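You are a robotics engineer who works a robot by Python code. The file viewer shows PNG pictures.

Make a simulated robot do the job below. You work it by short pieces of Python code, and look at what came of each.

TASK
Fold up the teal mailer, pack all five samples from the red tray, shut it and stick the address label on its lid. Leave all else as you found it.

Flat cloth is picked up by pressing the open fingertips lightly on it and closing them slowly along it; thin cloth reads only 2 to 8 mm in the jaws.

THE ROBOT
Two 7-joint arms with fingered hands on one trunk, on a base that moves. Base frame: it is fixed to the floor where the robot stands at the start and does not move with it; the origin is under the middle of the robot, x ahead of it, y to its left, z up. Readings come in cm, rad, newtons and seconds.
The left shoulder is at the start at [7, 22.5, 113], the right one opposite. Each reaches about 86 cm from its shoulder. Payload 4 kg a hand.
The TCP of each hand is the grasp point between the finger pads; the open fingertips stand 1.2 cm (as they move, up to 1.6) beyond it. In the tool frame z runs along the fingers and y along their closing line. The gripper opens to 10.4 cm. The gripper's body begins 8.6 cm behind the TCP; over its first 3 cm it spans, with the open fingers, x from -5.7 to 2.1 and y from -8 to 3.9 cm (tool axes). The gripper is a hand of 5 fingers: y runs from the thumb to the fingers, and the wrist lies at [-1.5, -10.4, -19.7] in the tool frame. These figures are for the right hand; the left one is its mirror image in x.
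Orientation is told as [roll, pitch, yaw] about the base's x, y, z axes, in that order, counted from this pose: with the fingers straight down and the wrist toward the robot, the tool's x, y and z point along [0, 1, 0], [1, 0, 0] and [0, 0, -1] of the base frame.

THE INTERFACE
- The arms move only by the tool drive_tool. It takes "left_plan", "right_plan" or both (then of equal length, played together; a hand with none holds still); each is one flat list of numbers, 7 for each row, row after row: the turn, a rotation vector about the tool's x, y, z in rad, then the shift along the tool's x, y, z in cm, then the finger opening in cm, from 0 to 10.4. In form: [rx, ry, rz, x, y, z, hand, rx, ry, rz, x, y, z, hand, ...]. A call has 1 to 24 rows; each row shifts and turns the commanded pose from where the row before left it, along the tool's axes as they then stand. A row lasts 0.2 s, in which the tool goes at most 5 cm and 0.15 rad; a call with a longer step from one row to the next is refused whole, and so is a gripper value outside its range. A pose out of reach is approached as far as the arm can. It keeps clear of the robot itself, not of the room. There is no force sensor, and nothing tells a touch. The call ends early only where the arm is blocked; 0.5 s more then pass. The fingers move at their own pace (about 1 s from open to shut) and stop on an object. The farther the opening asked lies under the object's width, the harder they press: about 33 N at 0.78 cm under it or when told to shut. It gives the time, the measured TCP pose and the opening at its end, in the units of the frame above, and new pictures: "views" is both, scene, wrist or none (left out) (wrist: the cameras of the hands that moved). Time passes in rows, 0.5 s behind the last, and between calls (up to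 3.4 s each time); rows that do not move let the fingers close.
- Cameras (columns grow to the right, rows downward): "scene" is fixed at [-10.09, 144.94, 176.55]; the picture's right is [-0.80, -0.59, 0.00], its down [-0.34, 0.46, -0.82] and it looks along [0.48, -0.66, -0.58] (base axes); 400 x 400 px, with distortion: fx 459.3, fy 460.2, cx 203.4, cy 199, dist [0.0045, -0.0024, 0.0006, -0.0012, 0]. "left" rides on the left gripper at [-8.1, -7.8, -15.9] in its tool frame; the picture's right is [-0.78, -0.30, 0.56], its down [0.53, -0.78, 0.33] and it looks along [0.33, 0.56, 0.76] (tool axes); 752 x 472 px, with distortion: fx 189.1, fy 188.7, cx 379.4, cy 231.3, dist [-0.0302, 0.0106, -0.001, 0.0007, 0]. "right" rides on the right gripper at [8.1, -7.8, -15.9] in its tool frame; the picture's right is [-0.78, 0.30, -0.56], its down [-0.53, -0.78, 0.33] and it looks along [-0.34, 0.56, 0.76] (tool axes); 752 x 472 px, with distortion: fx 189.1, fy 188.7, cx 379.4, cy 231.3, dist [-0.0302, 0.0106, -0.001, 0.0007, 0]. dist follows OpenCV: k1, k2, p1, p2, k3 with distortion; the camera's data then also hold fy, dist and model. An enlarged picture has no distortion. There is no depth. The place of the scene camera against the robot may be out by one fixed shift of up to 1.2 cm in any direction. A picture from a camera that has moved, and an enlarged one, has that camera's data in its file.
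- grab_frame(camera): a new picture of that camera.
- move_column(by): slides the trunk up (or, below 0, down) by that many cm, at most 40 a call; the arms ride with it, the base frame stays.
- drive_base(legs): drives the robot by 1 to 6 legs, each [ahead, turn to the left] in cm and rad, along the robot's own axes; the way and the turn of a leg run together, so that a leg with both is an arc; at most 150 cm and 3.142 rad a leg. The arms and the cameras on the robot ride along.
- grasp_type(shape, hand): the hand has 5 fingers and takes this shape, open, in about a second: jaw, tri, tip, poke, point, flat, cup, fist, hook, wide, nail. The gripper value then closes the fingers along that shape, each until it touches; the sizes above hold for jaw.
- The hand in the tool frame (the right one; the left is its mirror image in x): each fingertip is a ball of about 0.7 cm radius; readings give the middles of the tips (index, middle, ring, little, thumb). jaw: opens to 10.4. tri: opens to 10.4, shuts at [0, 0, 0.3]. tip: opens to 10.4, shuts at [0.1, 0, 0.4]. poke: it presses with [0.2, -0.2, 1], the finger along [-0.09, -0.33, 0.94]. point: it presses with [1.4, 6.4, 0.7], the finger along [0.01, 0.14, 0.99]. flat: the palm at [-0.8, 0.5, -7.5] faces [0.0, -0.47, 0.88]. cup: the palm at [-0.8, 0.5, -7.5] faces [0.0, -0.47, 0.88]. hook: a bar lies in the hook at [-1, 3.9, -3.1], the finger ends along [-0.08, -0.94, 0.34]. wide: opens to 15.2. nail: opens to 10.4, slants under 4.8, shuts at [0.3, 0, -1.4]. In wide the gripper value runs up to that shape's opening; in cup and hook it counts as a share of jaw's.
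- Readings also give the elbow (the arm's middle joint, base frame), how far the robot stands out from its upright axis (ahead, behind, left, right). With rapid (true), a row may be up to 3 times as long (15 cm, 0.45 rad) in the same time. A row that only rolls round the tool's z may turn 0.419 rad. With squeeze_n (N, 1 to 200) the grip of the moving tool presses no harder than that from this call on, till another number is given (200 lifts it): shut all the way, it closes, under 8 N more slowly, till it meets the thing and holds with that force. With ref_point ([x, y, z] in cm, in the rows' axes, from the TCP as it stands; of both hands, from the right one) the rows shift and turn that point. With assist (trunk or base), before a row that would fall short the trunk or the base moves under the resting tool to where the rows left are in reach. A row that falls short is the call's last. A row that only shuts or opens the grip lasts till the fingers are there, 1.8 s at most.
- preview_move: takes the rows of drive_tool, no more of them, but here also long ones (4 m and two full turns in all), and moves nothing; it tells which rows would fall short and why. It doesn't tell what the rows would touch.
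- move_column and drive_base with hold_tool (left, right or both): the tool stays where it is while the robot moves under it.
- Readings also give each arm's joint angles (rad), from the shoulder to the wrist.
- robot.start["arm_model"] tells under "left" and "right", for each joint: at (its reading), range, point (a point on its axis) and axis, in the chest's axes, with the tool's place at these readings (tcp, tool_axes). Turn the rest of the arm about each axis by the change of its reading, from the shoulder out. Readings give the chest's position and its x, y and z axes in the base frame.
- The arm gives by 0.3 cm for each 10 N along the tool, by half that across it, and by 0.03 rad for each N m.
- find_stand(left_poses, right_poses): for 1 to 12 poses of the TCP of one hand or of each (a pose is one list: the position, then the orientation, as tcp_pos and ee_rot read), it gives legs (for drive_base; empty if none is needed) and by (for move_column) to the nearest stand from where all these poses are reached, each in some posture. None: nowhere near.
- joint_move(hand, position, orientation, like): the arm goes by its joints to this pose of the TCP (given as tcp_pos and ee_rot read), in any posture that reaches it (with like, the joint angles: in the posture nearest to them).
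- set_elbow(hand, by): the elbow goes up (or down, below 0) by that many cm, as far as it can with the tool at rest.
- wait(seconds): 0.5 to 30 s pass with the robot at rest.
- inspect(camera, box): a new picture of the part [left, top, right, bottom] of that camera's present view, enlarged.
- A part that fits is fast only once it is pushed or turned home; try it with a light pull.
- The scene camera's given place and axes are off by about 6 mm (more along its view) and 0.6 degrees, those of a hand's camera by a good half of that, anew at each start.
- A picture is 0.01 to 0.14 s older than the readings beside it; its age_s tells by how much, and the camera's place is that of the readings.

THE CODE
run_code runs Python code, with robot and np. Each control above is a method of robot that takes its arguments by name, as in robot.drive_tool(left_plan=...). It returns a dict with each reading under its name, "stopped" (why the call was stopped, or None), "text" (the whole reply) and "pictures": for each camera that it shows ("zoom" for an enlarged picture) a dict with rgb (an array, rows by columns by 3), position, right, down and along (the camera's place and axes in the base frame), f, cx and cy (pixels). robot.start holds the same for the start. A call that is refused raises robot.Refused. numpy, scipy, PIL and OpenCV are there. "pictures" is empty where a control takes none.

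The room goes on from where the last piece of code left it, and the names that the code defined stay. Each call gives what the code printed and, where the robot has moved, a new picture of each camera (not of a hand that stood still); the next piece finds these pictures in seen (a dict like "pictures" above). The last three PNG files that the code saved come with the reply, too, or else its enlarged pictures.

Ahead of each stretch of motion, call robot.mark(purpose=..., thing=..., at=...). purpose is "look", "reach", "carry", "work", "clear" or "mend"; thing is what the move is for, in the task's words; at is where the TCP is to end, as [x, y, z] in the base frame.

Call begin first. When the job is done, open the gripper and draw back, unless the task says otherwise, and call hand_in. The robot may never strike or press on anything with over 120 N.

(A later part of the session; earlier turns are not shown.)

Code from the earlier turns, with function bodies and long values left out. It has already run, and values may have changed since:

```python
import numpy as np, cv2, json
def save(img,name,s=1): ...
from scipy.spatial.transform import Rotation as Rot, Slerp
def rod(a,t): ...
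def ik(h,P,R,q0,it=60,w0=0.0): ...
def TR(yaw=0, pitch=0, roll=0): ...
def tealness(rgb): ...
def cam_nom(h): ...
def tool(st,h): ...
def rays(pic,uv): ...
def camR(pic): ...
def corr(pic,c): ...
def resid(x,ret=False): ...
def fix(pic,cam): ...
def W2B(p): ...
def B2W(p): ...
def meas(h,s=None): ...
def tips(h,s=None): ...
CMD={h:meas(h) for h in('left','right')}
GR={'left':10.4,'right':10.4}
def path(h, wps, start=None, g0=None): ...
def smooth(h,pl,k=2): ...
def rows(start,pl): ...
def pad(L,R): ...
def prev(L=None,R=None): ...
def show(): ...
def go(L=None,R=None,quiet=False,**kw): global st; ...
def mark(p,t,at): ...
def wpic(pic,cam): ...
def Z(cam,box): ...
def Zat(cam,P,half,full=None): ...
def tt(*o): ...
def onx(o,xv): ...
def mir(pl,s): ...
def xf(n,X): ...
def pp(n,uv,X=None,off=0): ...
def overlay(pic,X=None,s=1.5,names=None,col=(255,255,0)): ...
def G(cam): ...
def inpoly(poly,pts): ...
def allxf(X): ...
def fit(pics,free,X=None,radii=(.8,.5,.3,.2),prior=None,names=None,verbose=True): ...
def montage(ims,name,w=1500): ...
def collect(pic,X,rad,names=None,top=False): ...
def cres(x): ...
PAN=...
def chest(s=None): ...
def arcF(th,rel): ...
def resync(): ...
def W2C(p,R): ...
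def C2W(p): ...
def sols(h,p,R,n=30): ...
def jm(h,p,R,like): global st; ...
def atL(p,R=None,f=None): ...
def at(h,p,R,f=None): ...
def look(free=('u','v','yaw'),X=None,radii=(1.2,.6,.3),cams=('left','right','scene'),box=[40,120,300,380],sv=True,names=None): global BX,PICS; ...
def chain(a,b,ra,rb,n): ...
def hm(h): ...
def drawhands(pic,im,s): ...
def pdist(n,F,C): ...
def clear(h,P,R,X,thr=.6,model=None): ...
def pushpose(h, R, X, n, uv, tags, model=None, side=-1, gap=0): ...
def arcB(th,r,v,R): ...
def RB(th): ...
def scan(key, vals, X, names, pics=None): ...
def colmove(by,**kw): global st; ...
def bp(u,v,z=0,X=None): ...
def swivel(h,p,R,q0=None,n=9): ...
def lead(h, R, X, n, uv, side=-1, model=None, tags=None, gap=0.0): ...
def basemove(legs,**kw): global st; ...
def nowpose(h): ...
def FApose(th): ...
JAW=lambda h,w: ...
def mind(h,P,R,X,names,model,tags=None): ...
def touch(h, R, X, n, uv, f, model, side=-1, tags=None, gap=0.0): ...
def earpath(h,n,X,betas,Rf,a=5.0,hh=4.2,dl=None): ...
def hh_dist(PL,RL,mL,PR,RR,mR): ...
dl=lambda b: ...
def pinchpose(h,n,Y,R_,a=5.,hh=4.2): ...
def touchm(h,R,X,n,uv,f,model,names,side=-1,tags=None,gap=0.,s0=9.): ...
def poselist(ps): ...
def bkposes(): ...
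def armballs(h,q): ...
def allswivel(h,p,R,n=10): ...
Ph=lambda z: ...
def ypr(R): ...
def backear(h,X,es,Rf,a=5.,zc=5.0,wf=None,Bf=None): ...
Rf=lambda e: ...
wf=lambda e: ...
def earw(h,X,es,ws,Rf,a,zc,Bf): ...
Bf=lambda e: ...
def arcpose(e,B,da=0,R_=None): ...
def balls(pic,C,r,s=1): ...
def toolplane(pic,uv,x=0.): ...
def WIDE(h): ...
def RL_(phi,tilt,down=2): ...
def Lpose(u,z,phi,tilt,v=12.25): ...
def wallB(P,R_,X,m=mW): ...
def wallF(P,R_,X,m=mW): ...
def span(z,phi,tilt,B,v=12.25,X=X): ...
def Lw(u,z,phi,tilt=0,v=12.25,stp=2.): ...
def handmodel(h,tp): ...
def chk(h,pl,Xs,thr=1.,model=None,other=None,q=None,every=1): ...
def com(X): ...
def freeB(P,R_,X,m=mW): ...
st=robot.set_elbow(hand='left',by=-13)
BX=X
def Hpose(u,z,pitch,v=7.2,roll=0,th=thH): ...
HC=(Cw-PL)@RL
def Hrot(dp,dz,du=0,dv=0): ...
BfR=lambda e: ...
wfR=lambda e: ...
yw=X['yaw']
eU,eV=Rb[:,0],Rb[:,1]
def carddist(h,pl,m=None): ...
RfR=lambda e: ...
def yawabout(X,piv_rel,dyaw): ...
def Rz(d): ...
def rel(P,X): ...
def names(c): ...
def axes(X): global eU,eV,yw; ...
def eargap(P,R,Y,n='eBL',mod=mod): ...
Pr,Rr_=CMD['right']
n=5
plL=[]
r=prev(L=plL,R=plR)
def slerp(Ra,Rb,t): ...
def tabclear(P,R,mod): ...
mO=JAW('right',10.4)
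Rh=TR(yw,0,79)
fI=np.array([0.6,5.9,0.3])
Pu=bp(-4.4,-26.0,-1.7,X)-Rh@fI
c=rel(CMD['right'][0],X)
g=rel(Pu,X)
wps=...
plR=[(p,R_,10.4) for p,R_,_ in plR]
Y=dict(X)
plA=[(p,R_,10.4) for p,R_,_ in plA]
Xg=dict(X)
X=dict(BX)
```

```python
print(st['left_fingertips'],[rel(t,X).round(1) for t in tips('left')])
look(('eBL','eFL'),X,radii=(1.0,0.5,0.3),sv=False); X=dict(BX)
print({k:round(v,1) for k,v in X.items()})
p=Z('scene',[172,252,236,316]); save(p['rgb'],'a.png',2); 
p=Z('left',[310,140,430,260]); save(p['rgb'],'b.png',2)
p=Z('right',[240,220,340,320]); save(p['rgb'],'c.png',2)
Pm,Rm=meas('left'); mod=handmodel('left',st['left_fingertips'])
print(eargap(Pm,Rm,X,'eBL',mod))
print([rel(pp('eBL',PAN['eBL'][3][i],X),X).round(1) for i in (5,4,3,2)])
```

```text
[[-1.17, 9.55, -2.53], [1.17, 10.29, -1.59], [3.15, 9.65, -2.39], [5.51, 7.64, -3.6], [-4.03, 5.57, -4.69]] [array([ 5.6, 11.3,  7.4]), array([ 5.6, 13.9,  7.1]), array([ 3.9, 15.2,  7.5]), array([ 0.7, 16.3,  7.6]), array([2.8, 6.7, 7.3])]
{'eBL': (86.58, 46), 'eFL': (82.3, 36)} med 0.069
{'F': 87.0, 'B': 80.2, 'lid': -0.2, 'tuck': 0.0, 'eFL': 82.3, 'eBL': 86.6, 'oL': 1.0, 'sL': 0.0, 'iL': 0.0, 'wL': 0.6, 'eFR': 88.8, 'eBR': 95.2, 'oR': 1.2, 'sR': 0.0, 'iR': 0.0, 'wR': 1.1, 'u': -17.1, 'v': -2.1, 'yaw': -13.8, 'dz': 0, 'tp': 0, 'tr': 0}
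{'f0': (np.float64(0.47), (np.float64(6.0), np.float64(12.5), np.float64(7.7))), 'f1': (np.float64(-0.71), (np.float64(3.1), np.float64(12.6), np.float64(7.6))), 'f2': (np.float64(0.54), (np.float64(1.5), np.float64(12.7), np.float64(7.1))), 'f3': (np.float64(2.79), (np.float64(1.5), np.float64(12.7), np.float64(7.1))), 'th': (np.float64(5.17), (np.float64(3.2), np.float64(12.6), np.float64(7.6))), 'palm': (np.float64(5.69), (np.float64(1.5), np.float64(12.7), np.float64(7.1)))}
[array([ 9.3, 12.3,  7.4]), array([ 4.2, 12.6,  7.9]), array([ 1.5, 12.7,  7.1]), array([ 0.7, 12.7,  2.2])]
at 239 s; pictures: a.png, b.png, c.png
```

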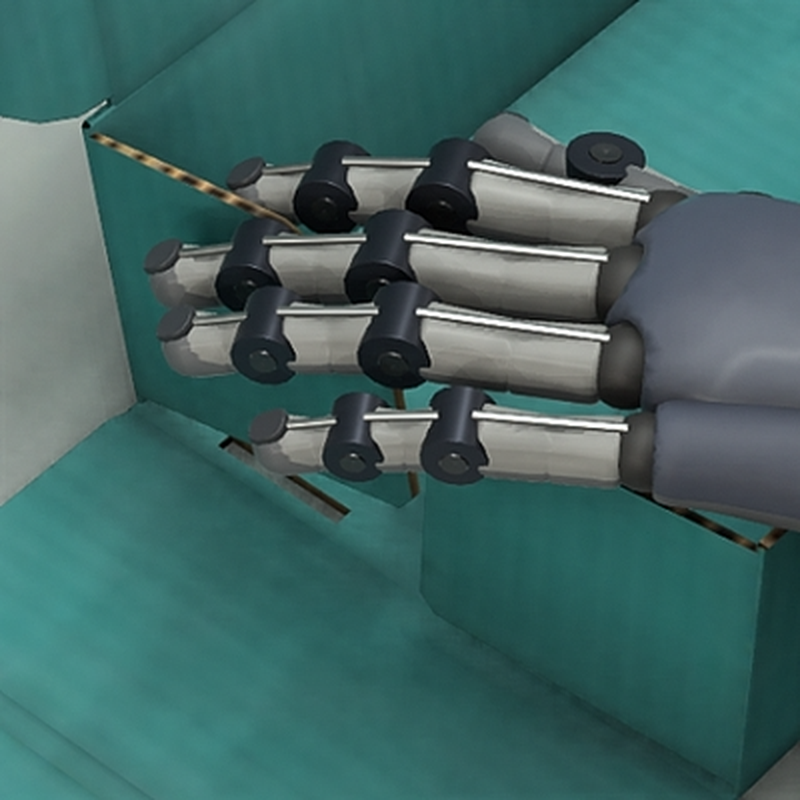

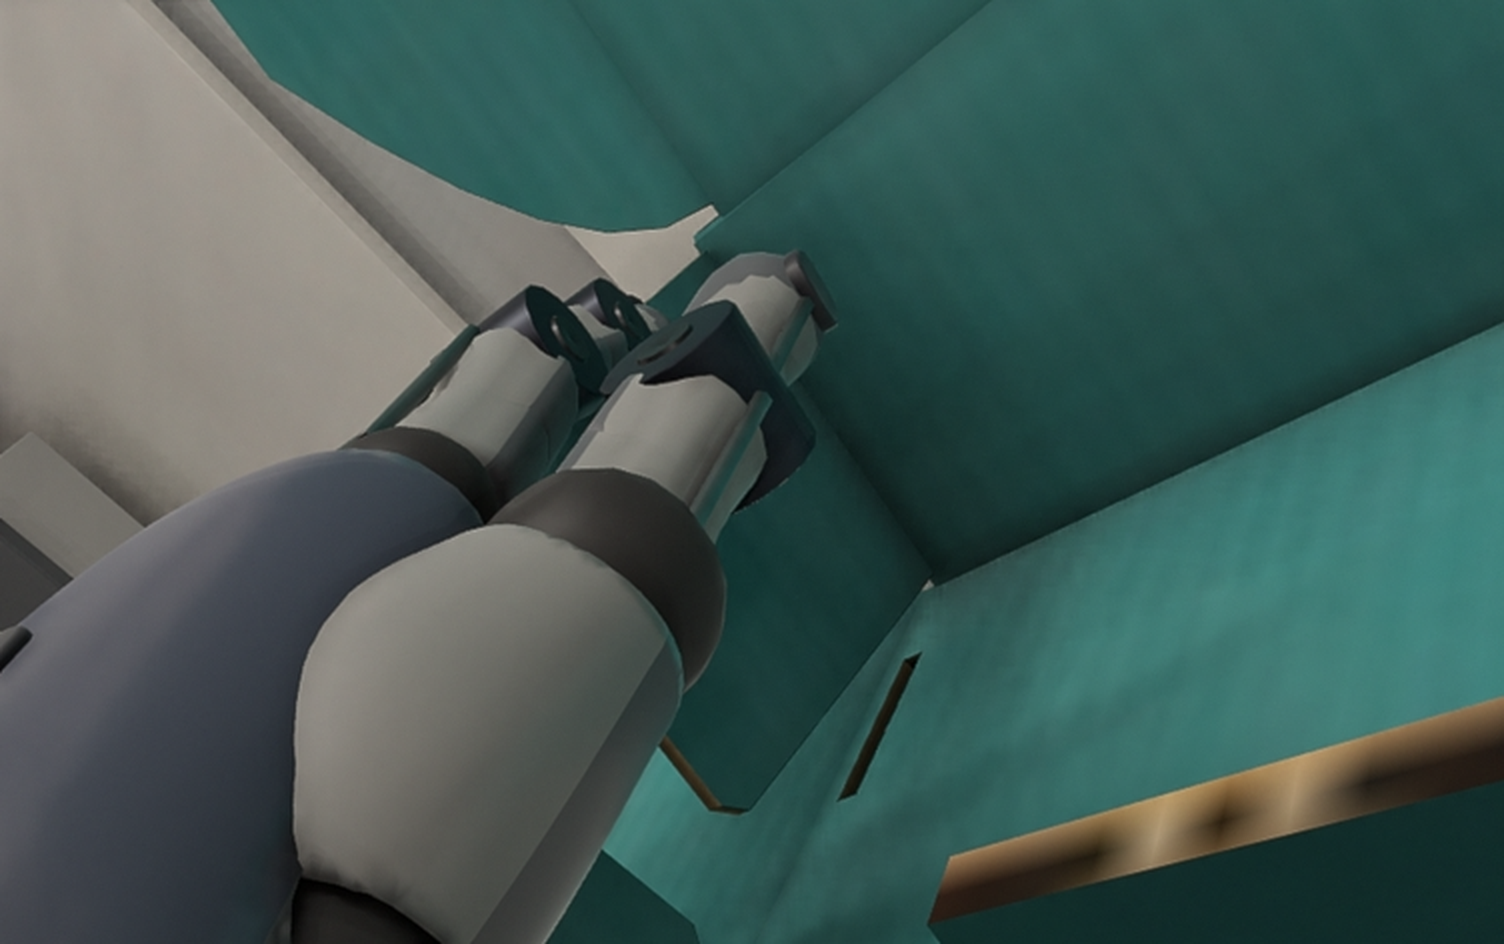

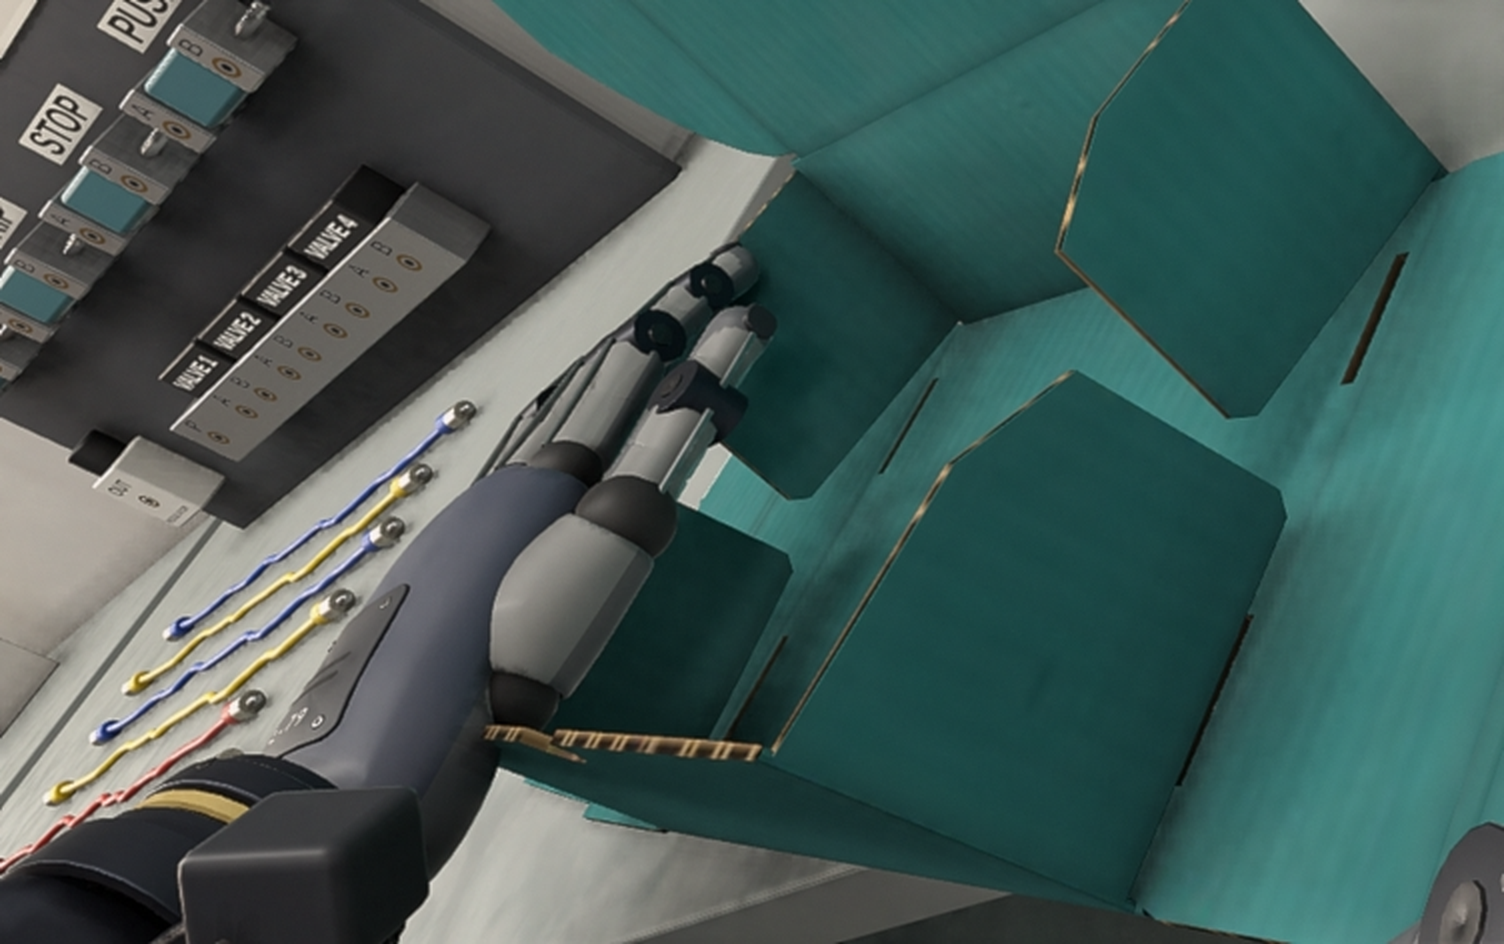

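```python
axes(X)
R2=TR(yw+25,0,79)
def tipP(u,v,z,R_,f=fI): return bp(u,v,z,X)-R_@f
wps=[(tipP(8.5,-22,6.6,slerp(Rh,R2,0.6)),slerp(Rh,R2,0.6),10.4,4.5),(tipP(11.3,-15.5,6.4,R2),R2,10.4,4),(tipP(11.0,-10.9,6.3,R2),R2,10.4,2.5),(tipP(8.65,-10.7,6.3,R2),R2,10.4,0.8)]
plR=path('right',wps)
k=len(plR)-3
for i,(p,R_,g_) in enumerate(plR):
    Y=dict(X)
    if i>=k: Y['B']=80+11*(i-k+1)/3
    print(i,rel(p+R_@fI,X).round(1),tabclear(p,R_,mO),round(carddist('right',[(p,R_,g_)]),1) if False else '',end=' '); print(clear('right',p,R_,Y,1.0,mO))
plL=[(CMD['left'][0],CMD['left'][1],0.0)]*k+[(*Hrot(-3*(i+1)/3,0),0.0) for i in range(3)]
print(carddist('right',plR))
print(prev(L=plL,R=plR)['text'][:60])
```

```text
0 [  5.2 -25.    6.7] (np.float64(1.57), 'f3')  
1 [  8.5 -22.    6.6] (np.float64(1.44), 'f3')  
2 [  9.9 -18.7   6.5] (np.float64(1.34), 'f3')  
3 [ 11.3 -15.5   6.4] (np.float64(1.24), 'f3')  
4 [ 11.1 -13.2   6.4] (np.float64(1.19), 'f3')  
5 [ 11.  -10.9   6.3] (np.float64(1.14), 'f3')  B:f0v0.9 eBR:f0^0.9
6 [ 10.2 -10.8   6.3] (np.float64(1.14), 'f3')  B:f0v0.5 lid:f0v0.9 eBR:f0^0.5
7 [  9.4 -10.8   6.3] (np.float64(1.14), 'f3')  B:f0v0.2 lid:f0v0.7 eBR:f0^0.2 wR:f0v0.9
8 [  8.7 -10.7   6.3] (np.float64(1.14), 'f3')  B:f1v-0.2 lid:f0v0.5 eBR:f0^-0.2 wR:f0v0.7
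20.1
n 9 k 1 every row is in reach
left fingertips at the last pose, as now bent (base frame): [[44.1, 77.7, 91.3], [44.2, 80.2, 90.8], [42.6, 81.8, 91.3], [39.5, 83.0, 91.3], [40.9, 73.3, 91.3]]
right fingertips at the last pose, as now bent (base frame): [[45.5, 55.2, 92.2], [45.6, 55.0, 90.5], [45.9, 54.4, 89.0], [46.1, 52.2, 87.9], [34.4, 50.8, 91.6]]
every row is in reach
left fingertips at the last pose, as n
at 239 s; pictures: scene
```

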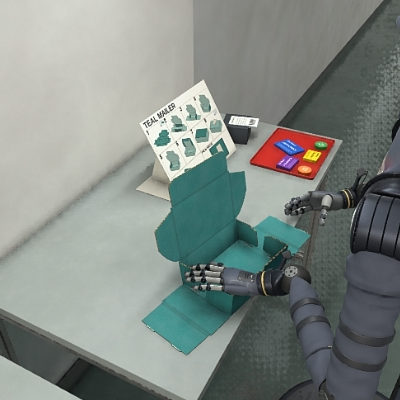

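```python
wps[-1]=(tipP(8.85,-10.7,6.3,R2),R2,10.4,0.8)
plR=[(p,R_,10.4) for p,R_,_ in path('right',wps)]
print(len(plR),len(plL))
mark('mend','teal mailer back wall',plR[-1][0])
go(L=plL,R=plR)
Xg=dict(X);Xg['B']=89
look(('u','v','yaw','B','F','eBR','eBL'),Xg,radii=(1.0,0.6,0.3),box=[120,190,280,350])
X=dict(BX); print(st['left_fingertips'],[rel(t,X).round(1) for t in tips('left')],[rel(t,X).round(1) for t in tips('right')])
```

```text
9 9
left tcp [-16.47   7.37   0.23] err [-0.25  0.02  1.57] [ 0.029  0.032 -0.012] w 0.01 elbow [-52.  30.  13.] q [-0.1   0.38 -0.87  2.   -0.9  -1.27  1.3 ]
right tcp [-16.74 -16.17   5.74] err [-0.03 -0.05 -0.03] [ 0.002 -0.004 -0.001] w 10.38 elbow [-49. -48.  21.] q [ 0.12  0.8  -0.7   1.56 -0.6   0.67  2.61]
{'u': (-17.19, ''), 'v': (-2.04, ''), 'yaw': (-14.08, ''), 'B': (91.88, 54), 'F': (87.77, 71), 'eBR': (96.2, 48), 'eBL': (91.57, 46)} med 0.06
[[-1.08, 9.52, -2.33], [0.95, 10.71, -1.84], [3.15, 9.65, -2.39], [5.51, 7.64, -3.6], [-4.03, 5.57, -4.69]] [array([ 5.6, 11.4,  6.6]), array([ 5.9, 13.8,  6.8]), array([ 3.9, 15.2,  6.9]), array([ 0.7, 16.3,  7.1]), array([2.8, 6.7, 6.8])] [array([  9. , -10.8,   6.4]), array([  9.1, -10.9,   4.6]), array([  9.5, -11.4,   3. ]), array([  9.9, -13.6,   1.9]), array([ -1.6, -15.9,   5.6])]
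at 242 s; pictures: scene, right, left, a.png, b.png, c.png
```

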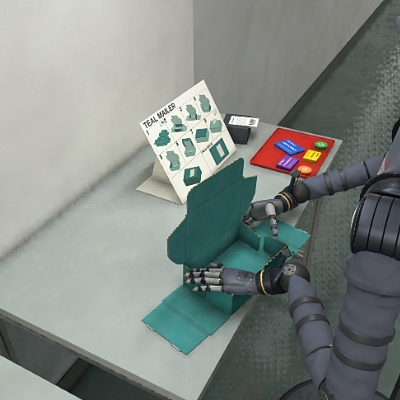

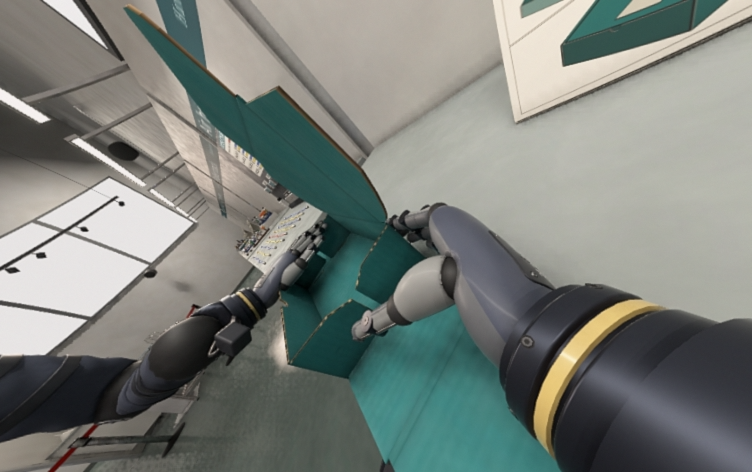

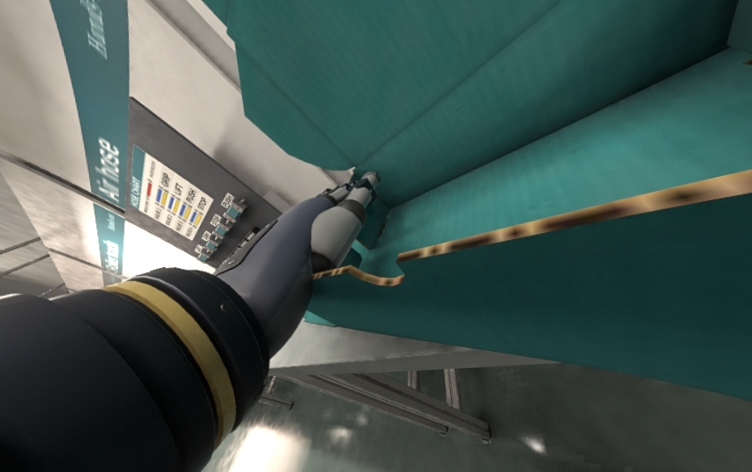

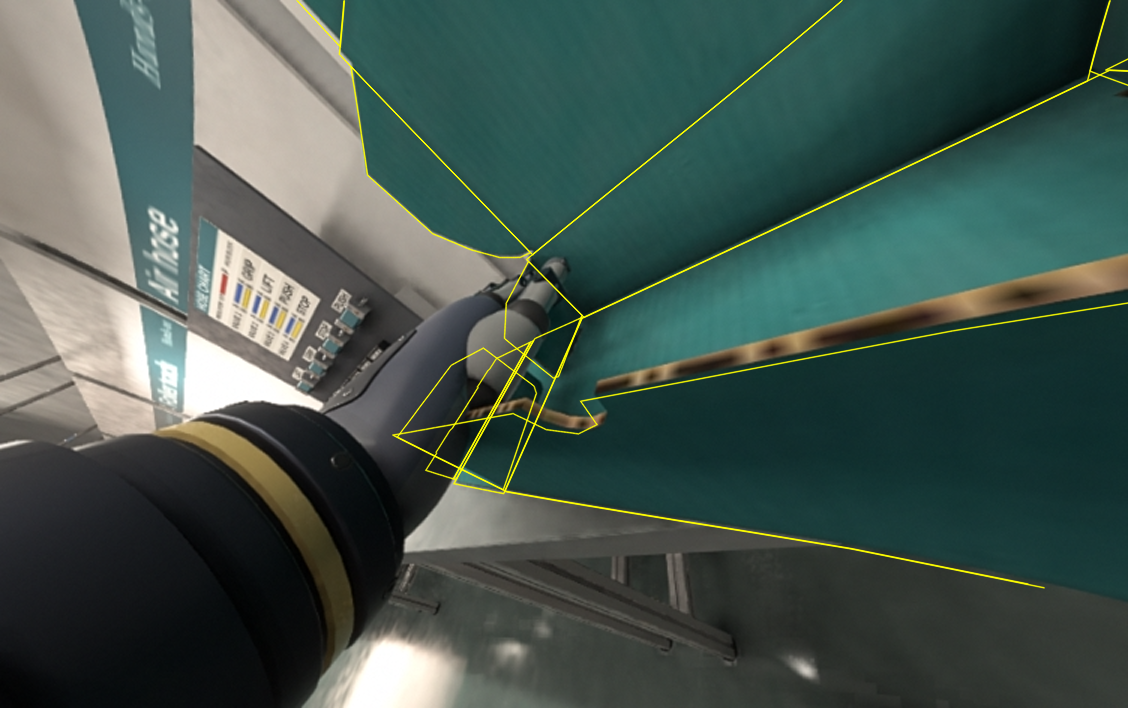

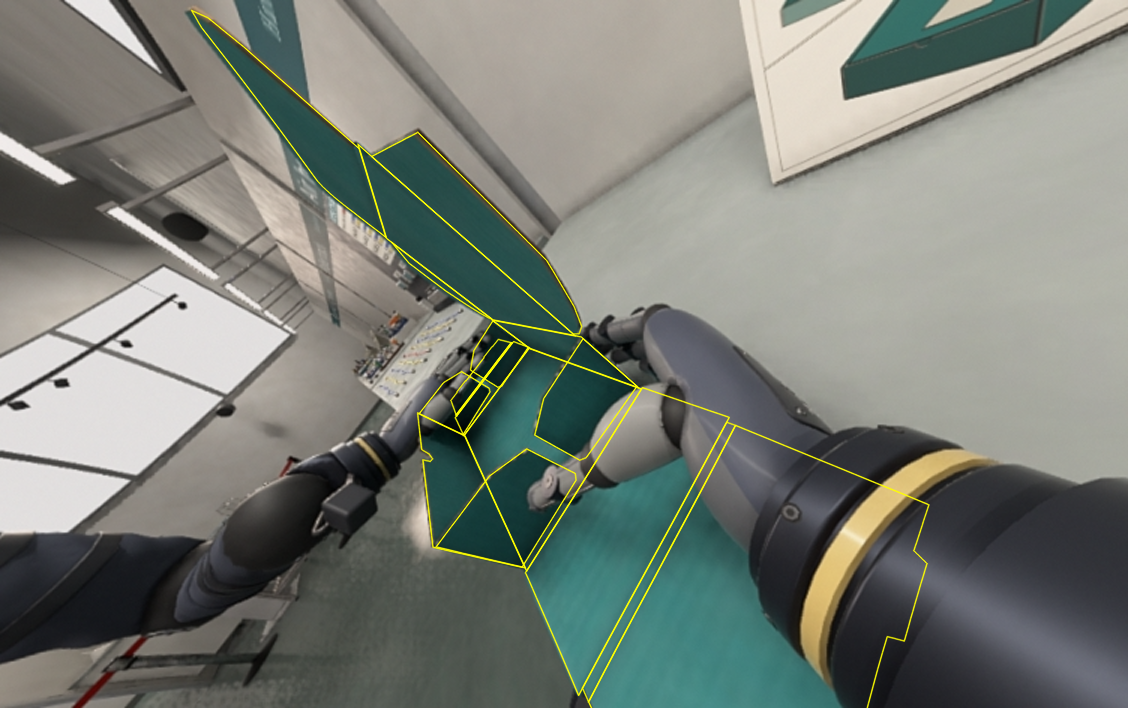

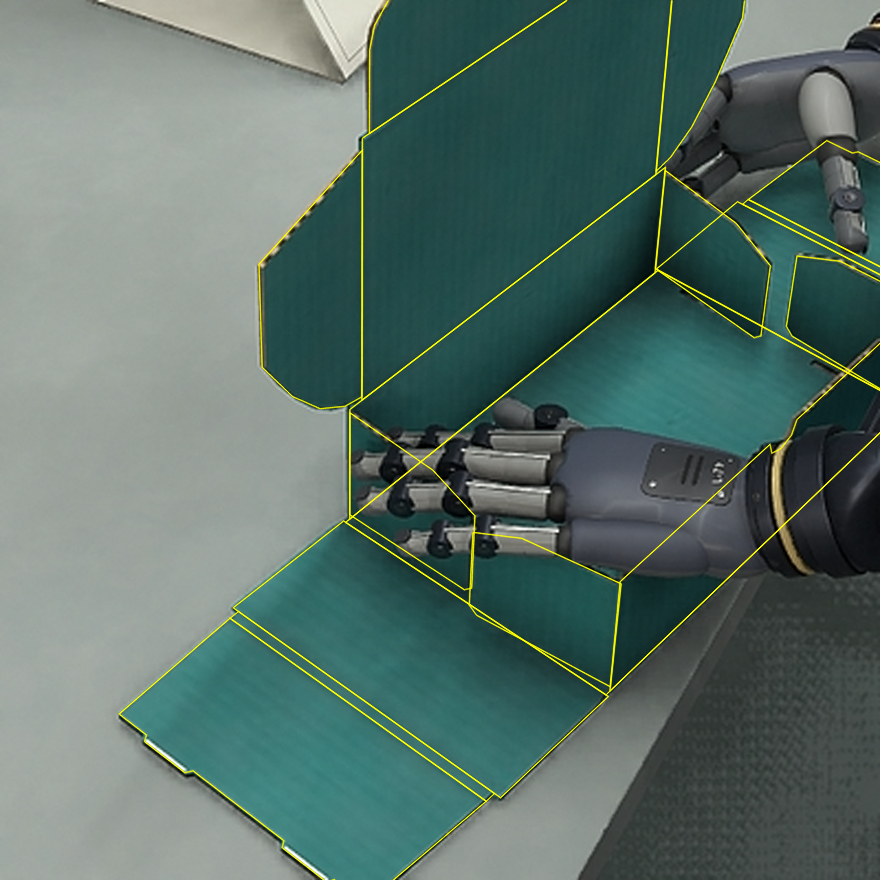

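```python
axes(X); Rh=TR(yw,0,79); R2=CMD['right'][1]
S=lambda t: slerp(R2,Rh,t)
wps=[(tipP(9.7,-13.6,6.4,R2),R2,10.4,3),(tipP(8.8,-20,6.8,S(0.3)),S(0.3),10.4,4),(tipP(2,-28,7.1,S(0.8)),S(0.8),10.4,4.2),(tipP(-3.4,-31.0,5.4,Rh),Rh,10.4,4),
     (tipP(-4.4,-31.0,-0.9,Rh),Rh,10.4,3.5),(tipP(-4.4,-29.5,-1.7,Rh),Rh,10.4,2),(tipP(-4.4,-26,-1.7,Rh),Rh,10.4,2)]
plR=[(p,R_,10.4) for p,R_,_ in smooth('right',path('right',wps),1)]
for i,(p,R_,g_) in enumerate(plR):
    print(i,rel(p+R_@fI,X).round(1),tabclear(p,R_,mO),end=' '); print(clear('right',p,R_,X,1.0,mO))
r=prev(R=plR);print(r['text'][:40])
if 'every row' in r['text'] and min(tabclear(p,R_,mO)[0] for p,R_,_ in plR)>0.7:
    mark('reach','teal mailer side wall',plR[-1][0])
    go(R=plR)
    look(('u','v','yaw','B','F','eBR','eBL','oR'),X,radii=(1.0,0.6,0.3),box=[140,170,340,370])
    X=dict(BX); print(st['left_fingertips'],[rel(t,X).round(1) for t in tips('right')])
```

```text
0 [  9.4 -12.1   6.4] (np.float64(1.19), 'f3') B:f1v0.6 eBR:f1^0.6
1 [  9.5 -14.    6.4] (np.float64(1.27), 'f3') 
2 [  9.3 -16.8   6.6] (np.float64(1.44), 'f3') 
3 [  8.4 -19.9   6.8] (np.float64(1.61), 'f3') 
4 [  6.6 -22.7   6.9] (np.float64(1.74), 'f3') 
5 [  4.3 -25.3   7. ] (np.float64(1.84), 'f3') 
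6 [  1.9 -27.7   6.9] (np.float64(1.7), 'f3') 
7 [ -0.7 -29.5   6.2] (np.float64(1.24), 'f3') 
8 [ -2.8 -30.6   4.8] (np.float64(2.17), 'f2') 
9 [ -3.9 -31.    2.2] (np.float64(2.72), 'f1') 
10 [ -4.3 -30.6  -0.3] (np.float64(2.91), 'f1') 
11 [ -4.4 -29.4  -1.5] (np.float64(2.74), 'f1') 
12 [ -4.4 -27.7  -1.7] (np.float64(2.33), 'f1') 
13 [ -4.4 -26.   -1.7] (np.float64(1.9), 'f1') iR:f0v0.7
n 14 k 1 every row is in reach
right fingertips at the last pose, as now bent (base frame): [[31.0, 41.0, 84.1], [31.0, 40.8, 82.4], [31.0, 40.1, 81.0], [30.3, 38.1, 79.7], [19.2, 41.8, 83.5]]
every row is in reach
right fingertips a
left tcp [-16.51   7.35   0.21] err [-0.29  0.01  1.55] [ 0.027  0.038 -0.008] w 9.57 elbow [-52.  30.  13.] q [-0.1   0.38 -0.87  2.   -0.9  -1.27  1.3 ]
right tcp [-33.55 -25.33  -2.3 ] err [ 0.06 -0.18 -0.07] [ 0.002 -0.008  0.003] w 10.38 elbow [-70. -44.  23.] q [-0.71  0.61 -0.14  1.61 -0.31  0.76  2.01]
{'u': (-17.11, ''), 'v': (-2.08, ''), 'yaw': (-14.09, ''), 'B': (91.71, 48), 'F': (87.35, 84), 'eBR': (95.16, 54), 'eBL': (95.05, 26), 'oR': (1.39, 27)} med 0.023
[[-1.2, 9.79, -2.96], [1.05, 10.61, -1.88], [3.15, 9.65, -2.39], [5.51, 7.64, -3.6], [-4.03, 5.57, -4.69]] [array([ -4.4, -26.2,  -1.7]), array([ -4.4, -26.3,  -3.4]), array([ -4.2, -27. ,  -5. ]), array([ -4.7, -29.1,  -6.2]), array([-16.3, -26.4,  -2.3])]
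at 245 s; pictures: scene, right, left, a.png, b.png, c.png
```

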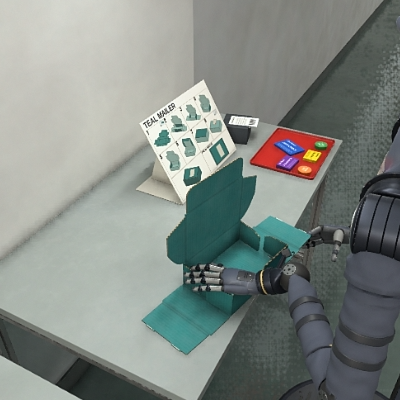

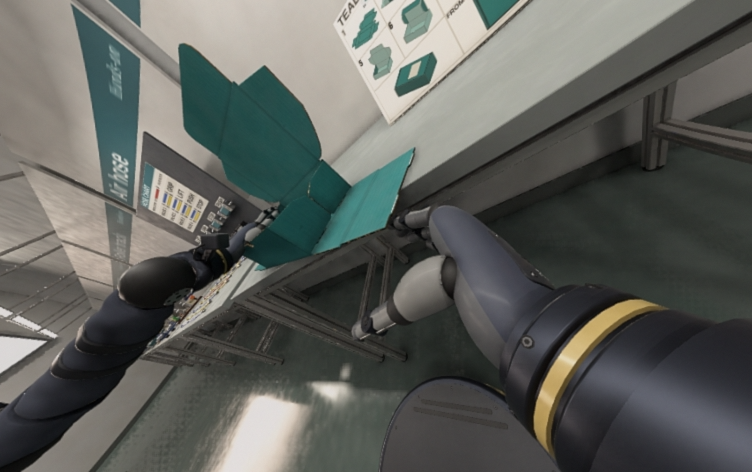

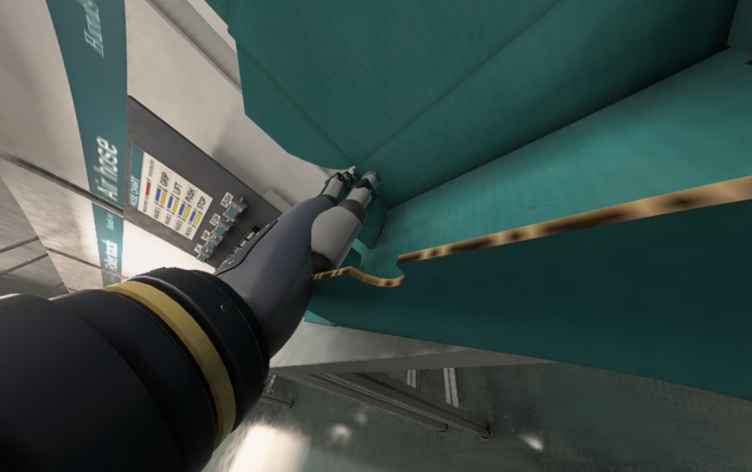

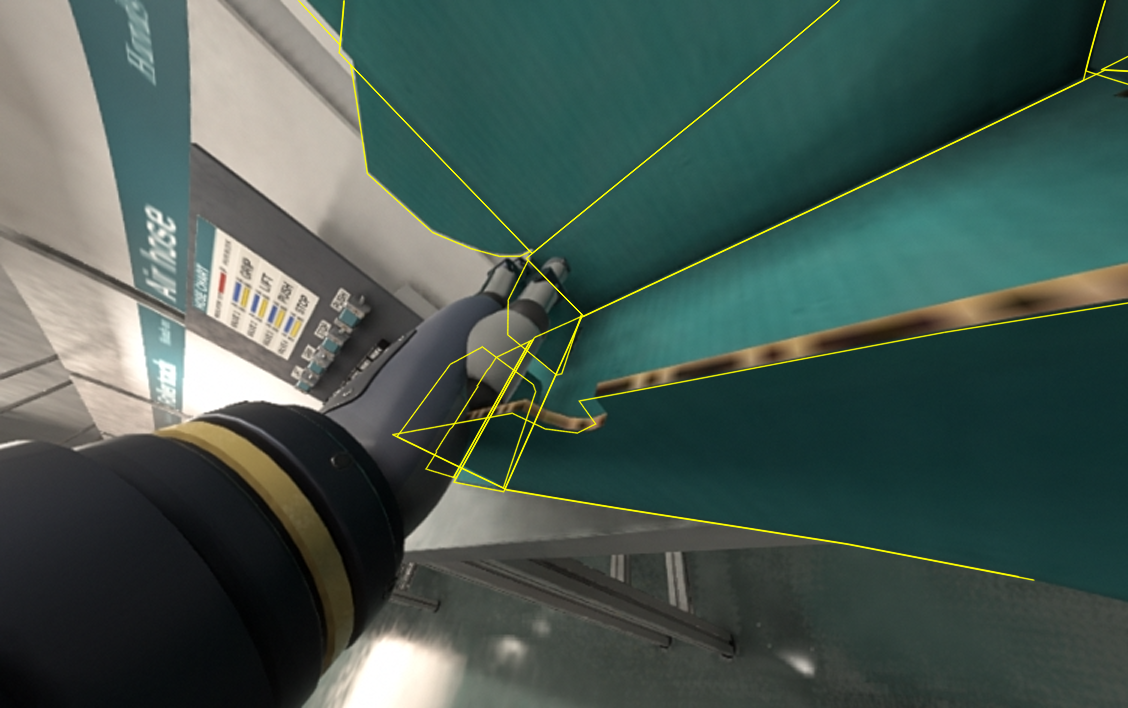

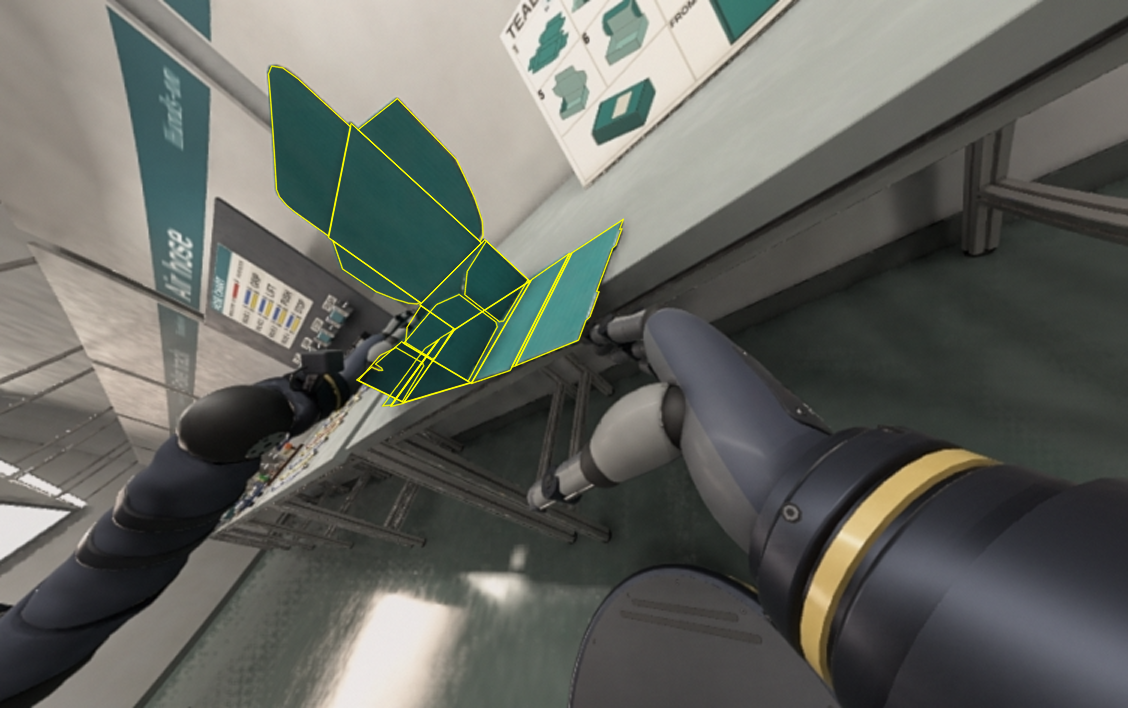

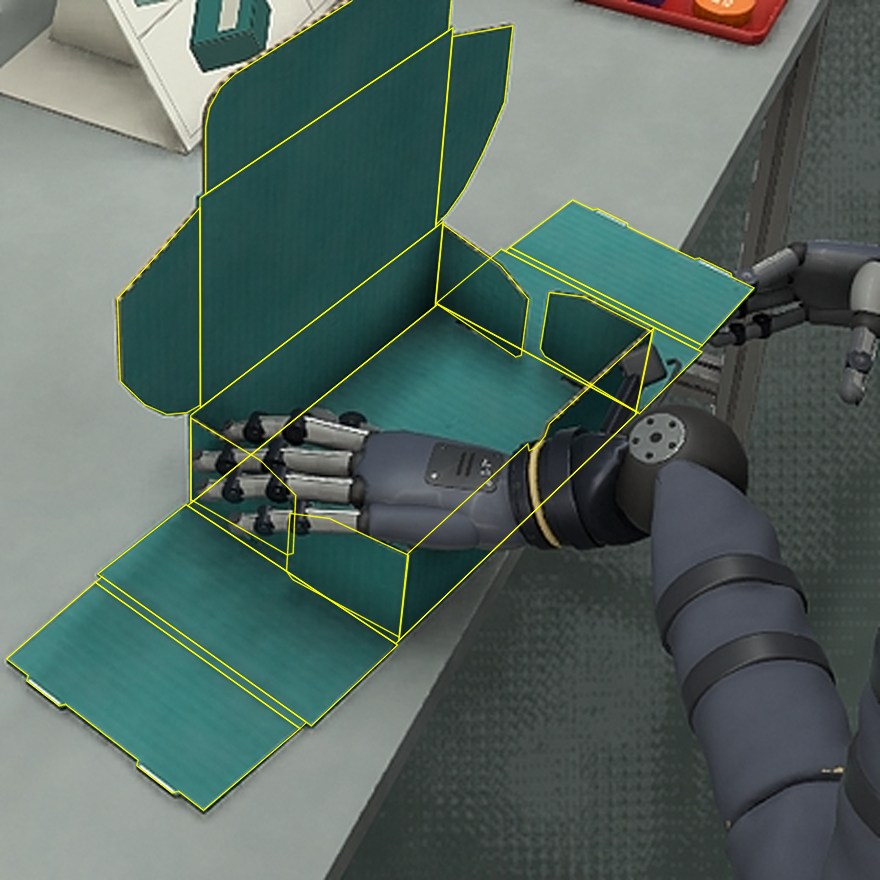

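```python
axes(X)
def pframe(n,X):
    o=pp(n,(0,0),X); ex=pp(n,(1,0),X)-o; ey=pp(n,(0,1),X)-o; return o,ex,ey,np.cross(ex,ey)
def pdist2(n,X,pts):
    o,ex,ey,ez=pframe(n,X); q=(pts-o)@np.c_[ex,ey,ez]; poly=np.array(PAN[n][3])
    a=poly; b=np.roll(poly,-1,0); ab=b-a
    t=np.clip(((q[:,None,:2]-a)*ab).sum(2)/(ab*ab).sum(1),0,1); de=np.linalg.norm(q[:,None,:2]-(a+t[...,None]*ab),axis=2).min(1)
    import cv2
    ins=np.array([cv2.pointPolygonTest(poly.astype(np.float32),(float(x_),float(y_)),False)>=0 for x_,y_ in q[:,:2]])
    return np.hypot(np.where(ins,0,de),q[:,2])-0.085,q
def place(Rr,mod,f,n,uv,Y,side=-1,tags=('f0','f1','f2','f3'),gap=0.0,names=None):
    o,ex,ey,ez=pframe(n,Y); nn=ez*side
    Pp=pp(n,uv,Y)+nn*4-Rr@f; idx=np.isin(mod[2],tags)
    for _ in range(40):
        pts=Pp+mod[0][idx]@Rr.T
        d=min((pdist2(k,Y,pts)[0]-mod[1][idx]).min() for k in (names or [n]))-gap
        if abs(d)<0.005: break
        Pp=Pp-nn*d
    return Pp
def FJ(w,h='right'): return np.array([-0.25*(1 if h=='right' else -1),0.7+w/2,0.35])
R60=TR(yw+90,60,0)
Xl=[];wl=[]
for th in (3,10,18,27,37,47,57,67,76,84,90):
    Y=dict(X);Y['oR']=th;Y['sR']=0;Y['iR']=0;Y['B']=90
    t=np.clip((th-8)/76,0,1); Rr_=slerp(Rh,R60,t)
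    f=fI*(1-t)+FJ(10.4)*t; u=-4.4+2.4*np.clip((th-20)/60,0,1)
    Pp=place(Rr_,mO,f,'iR',(u,-26.0),Y)
    Xl.append(Y);wl.append((Pp,Rr_,10.4,5))
    print(th,rel(Pp,X).round(1),rel(Pp+Rr_@fI,X).round(1),rel(Pp+Rr_@np.array([0,-6,0.2]),X).round(1),tabclear(Pp,Rr_,mO),clear('right',Pp,Rr_,Y,0.8,mO))
plR=path('right',wl); print(len(plR))
r=prev(R=plR); print(r['text'][:300])
```

```text
3 [-10.3 -26.5  -1. ] [ -4.4 -26.1  -0.4] [-16.3 -26.3  -1. ] (np.float64(1.85), 'f1') iR:f0v0.0
10 [-10.3 -26.5   0.8] [ -4.4 -26.    1.5] [-16.3 -26.4   0.5] (np.float64(1.75), 'f1') iR:f0v0.0
18 [-10.1 -26.5   1.9] [ -4.4 -25.6   3.6] [-15.9 -26.7   0.7] (np.float64(1.4), 'f2') iR:f0v0.0
27 [ -9.4 -26.3   3. ] [ -4.2 -25.    5.5] [-15.  -27.    0.8] (np.float64(1.32), 'f3') iR:f0v0.0
37 [ -8.4 -25.7   4.2] [ -3.9 -23.9   7.6] [-13.4 -26.8   1. ] (np.float64(3.51), 'f3') iR:f0v0.0
47 [ -7.3 -24.7   5.3] [ -3.6 -22.5   9.5] [-11.4 -26.3   1.3] (np.float64(5.08), 'palm') iR:f0v0.0
57 [ -6.  -23.4   6.4] [ -3.4 -20.8  11.1] [ -9.1 -25.4   1.7] (np.float64(6.07), 'palm') iR:f0v0.0
67 [ -4.6 -21.7   7.4] [ -3.1 -18.8  12.4] [ -6.6 -24.1   2.3] (np.float64(4.09), 'th') iR:f0v0.0
76 [ -3.3 -19.9   8.1] [ -2.9 -16.8  13.1] [ -4.3 -22.6   2.8] (np.float64(2.3), 'th') iR:f0v0.0
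84 [ -2.2 -18.2   8.5] [ -2.9 -15.   13.5] [ -2.2 -21.    3.2] (np.float64(2.25), 'th') iR:f0v0.0
90 [ -2.2 -16.8   8.7] [ -2.8 -13.6  13.7] [ -2.2 -19.6   3.4] (np.float64(2.43), 'th') iR:f0v0.0
19
n 19 k 1 every row is in reach
right fingertips at the last pose, as now bent (base frame): [[33.6, 53.2, 99.5], [35.3, 53.2, 99.5], [36.9, 52.7, 99.8], [38.3, 50.8, 100.2], [33.7, 47.2, 89.2]]
every row is in reach
right fingertips at the last pose, as now bent (base frame): [[33.6, 53.2, 99.5], [35.3, 53.2, 99.5], [36.9, 52.7, 99.8], [38.3, 50.8, 100.2], [33.7, 47.2, 89.2]]
at 245 s; pictures: scene
```

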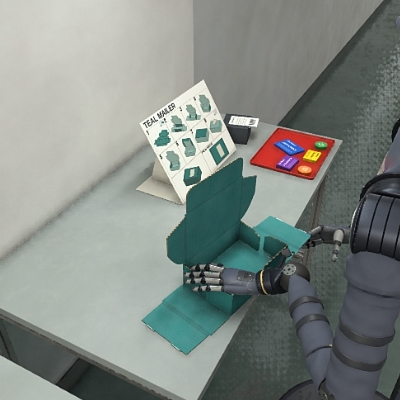

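```python
plR=[(p,R_,10.4) for p,R_,_ in path('right',wl[:5])]
n=len(plR)
plL=[(*Hrot(0,0,0.3*min(1,(i+1)/4)),0.0) for i in range(n)]
mark('work','teal mailer side wall',wl[-1][0])
go(L=plL,R=plR)
Xg=dict(X);Xg['oR']=35;Xg['B']=90;Xg['F']=89
look(('u','v','yaw','B','F','oR','sR'),Xg,radii=(1.5,0.8,0.4),box=[140,170,340,370])
X=dict(BX); print(st['right_fingertips'],[rel(t,X).round(1) for t in tips('right')])
```

```text
left tcp [-16.3    7.12   0.31] err [-0.37 -0.16  1.65] [ 0.029  0.037 -0.01 ] w 9.57 elbow [-52.  30.  13.] q [-0.09  0.38 -0.87  1.99 -0.89 -1.27  1.3 ]
right tcp [-31.62 -25.04   3.86] err [-0.1  -0.1  -0.32] [ 0.001 -0.005  0.001] w 10.08 elbow [-68. -45.  22.] q [-0.65  0.64 -0.04  1.68 -0.44  0.99  1.71]
{'u': (-17.1, ''), 'v': (-2.13, ''), 'yaw': (-13.99, ''), 'B': (88.84, 38), 'F': (89.63, 91), 'oR': (31.96, 23), 'sR': (10.38, '')} med 0.068
[[0.73, 5.78, 0.15], [-1.11, 5.87, 0.44], [-2.76, 6.02, 0.08], [-4.33, 5.49, -1.8], [0.03, -5.99, 0.2]] [array([ -4.2, -24.1,   7.4]), array([ -3.1, -24.3,   5.9]), array([ -2. , -24.9,   4.8]), array([ -1.5, -27.2,   3.8]), array([-13.5, -26.9,   0.7])]
at 247 s; pictures: scene, right, left, a.png, b.png, c.png
```

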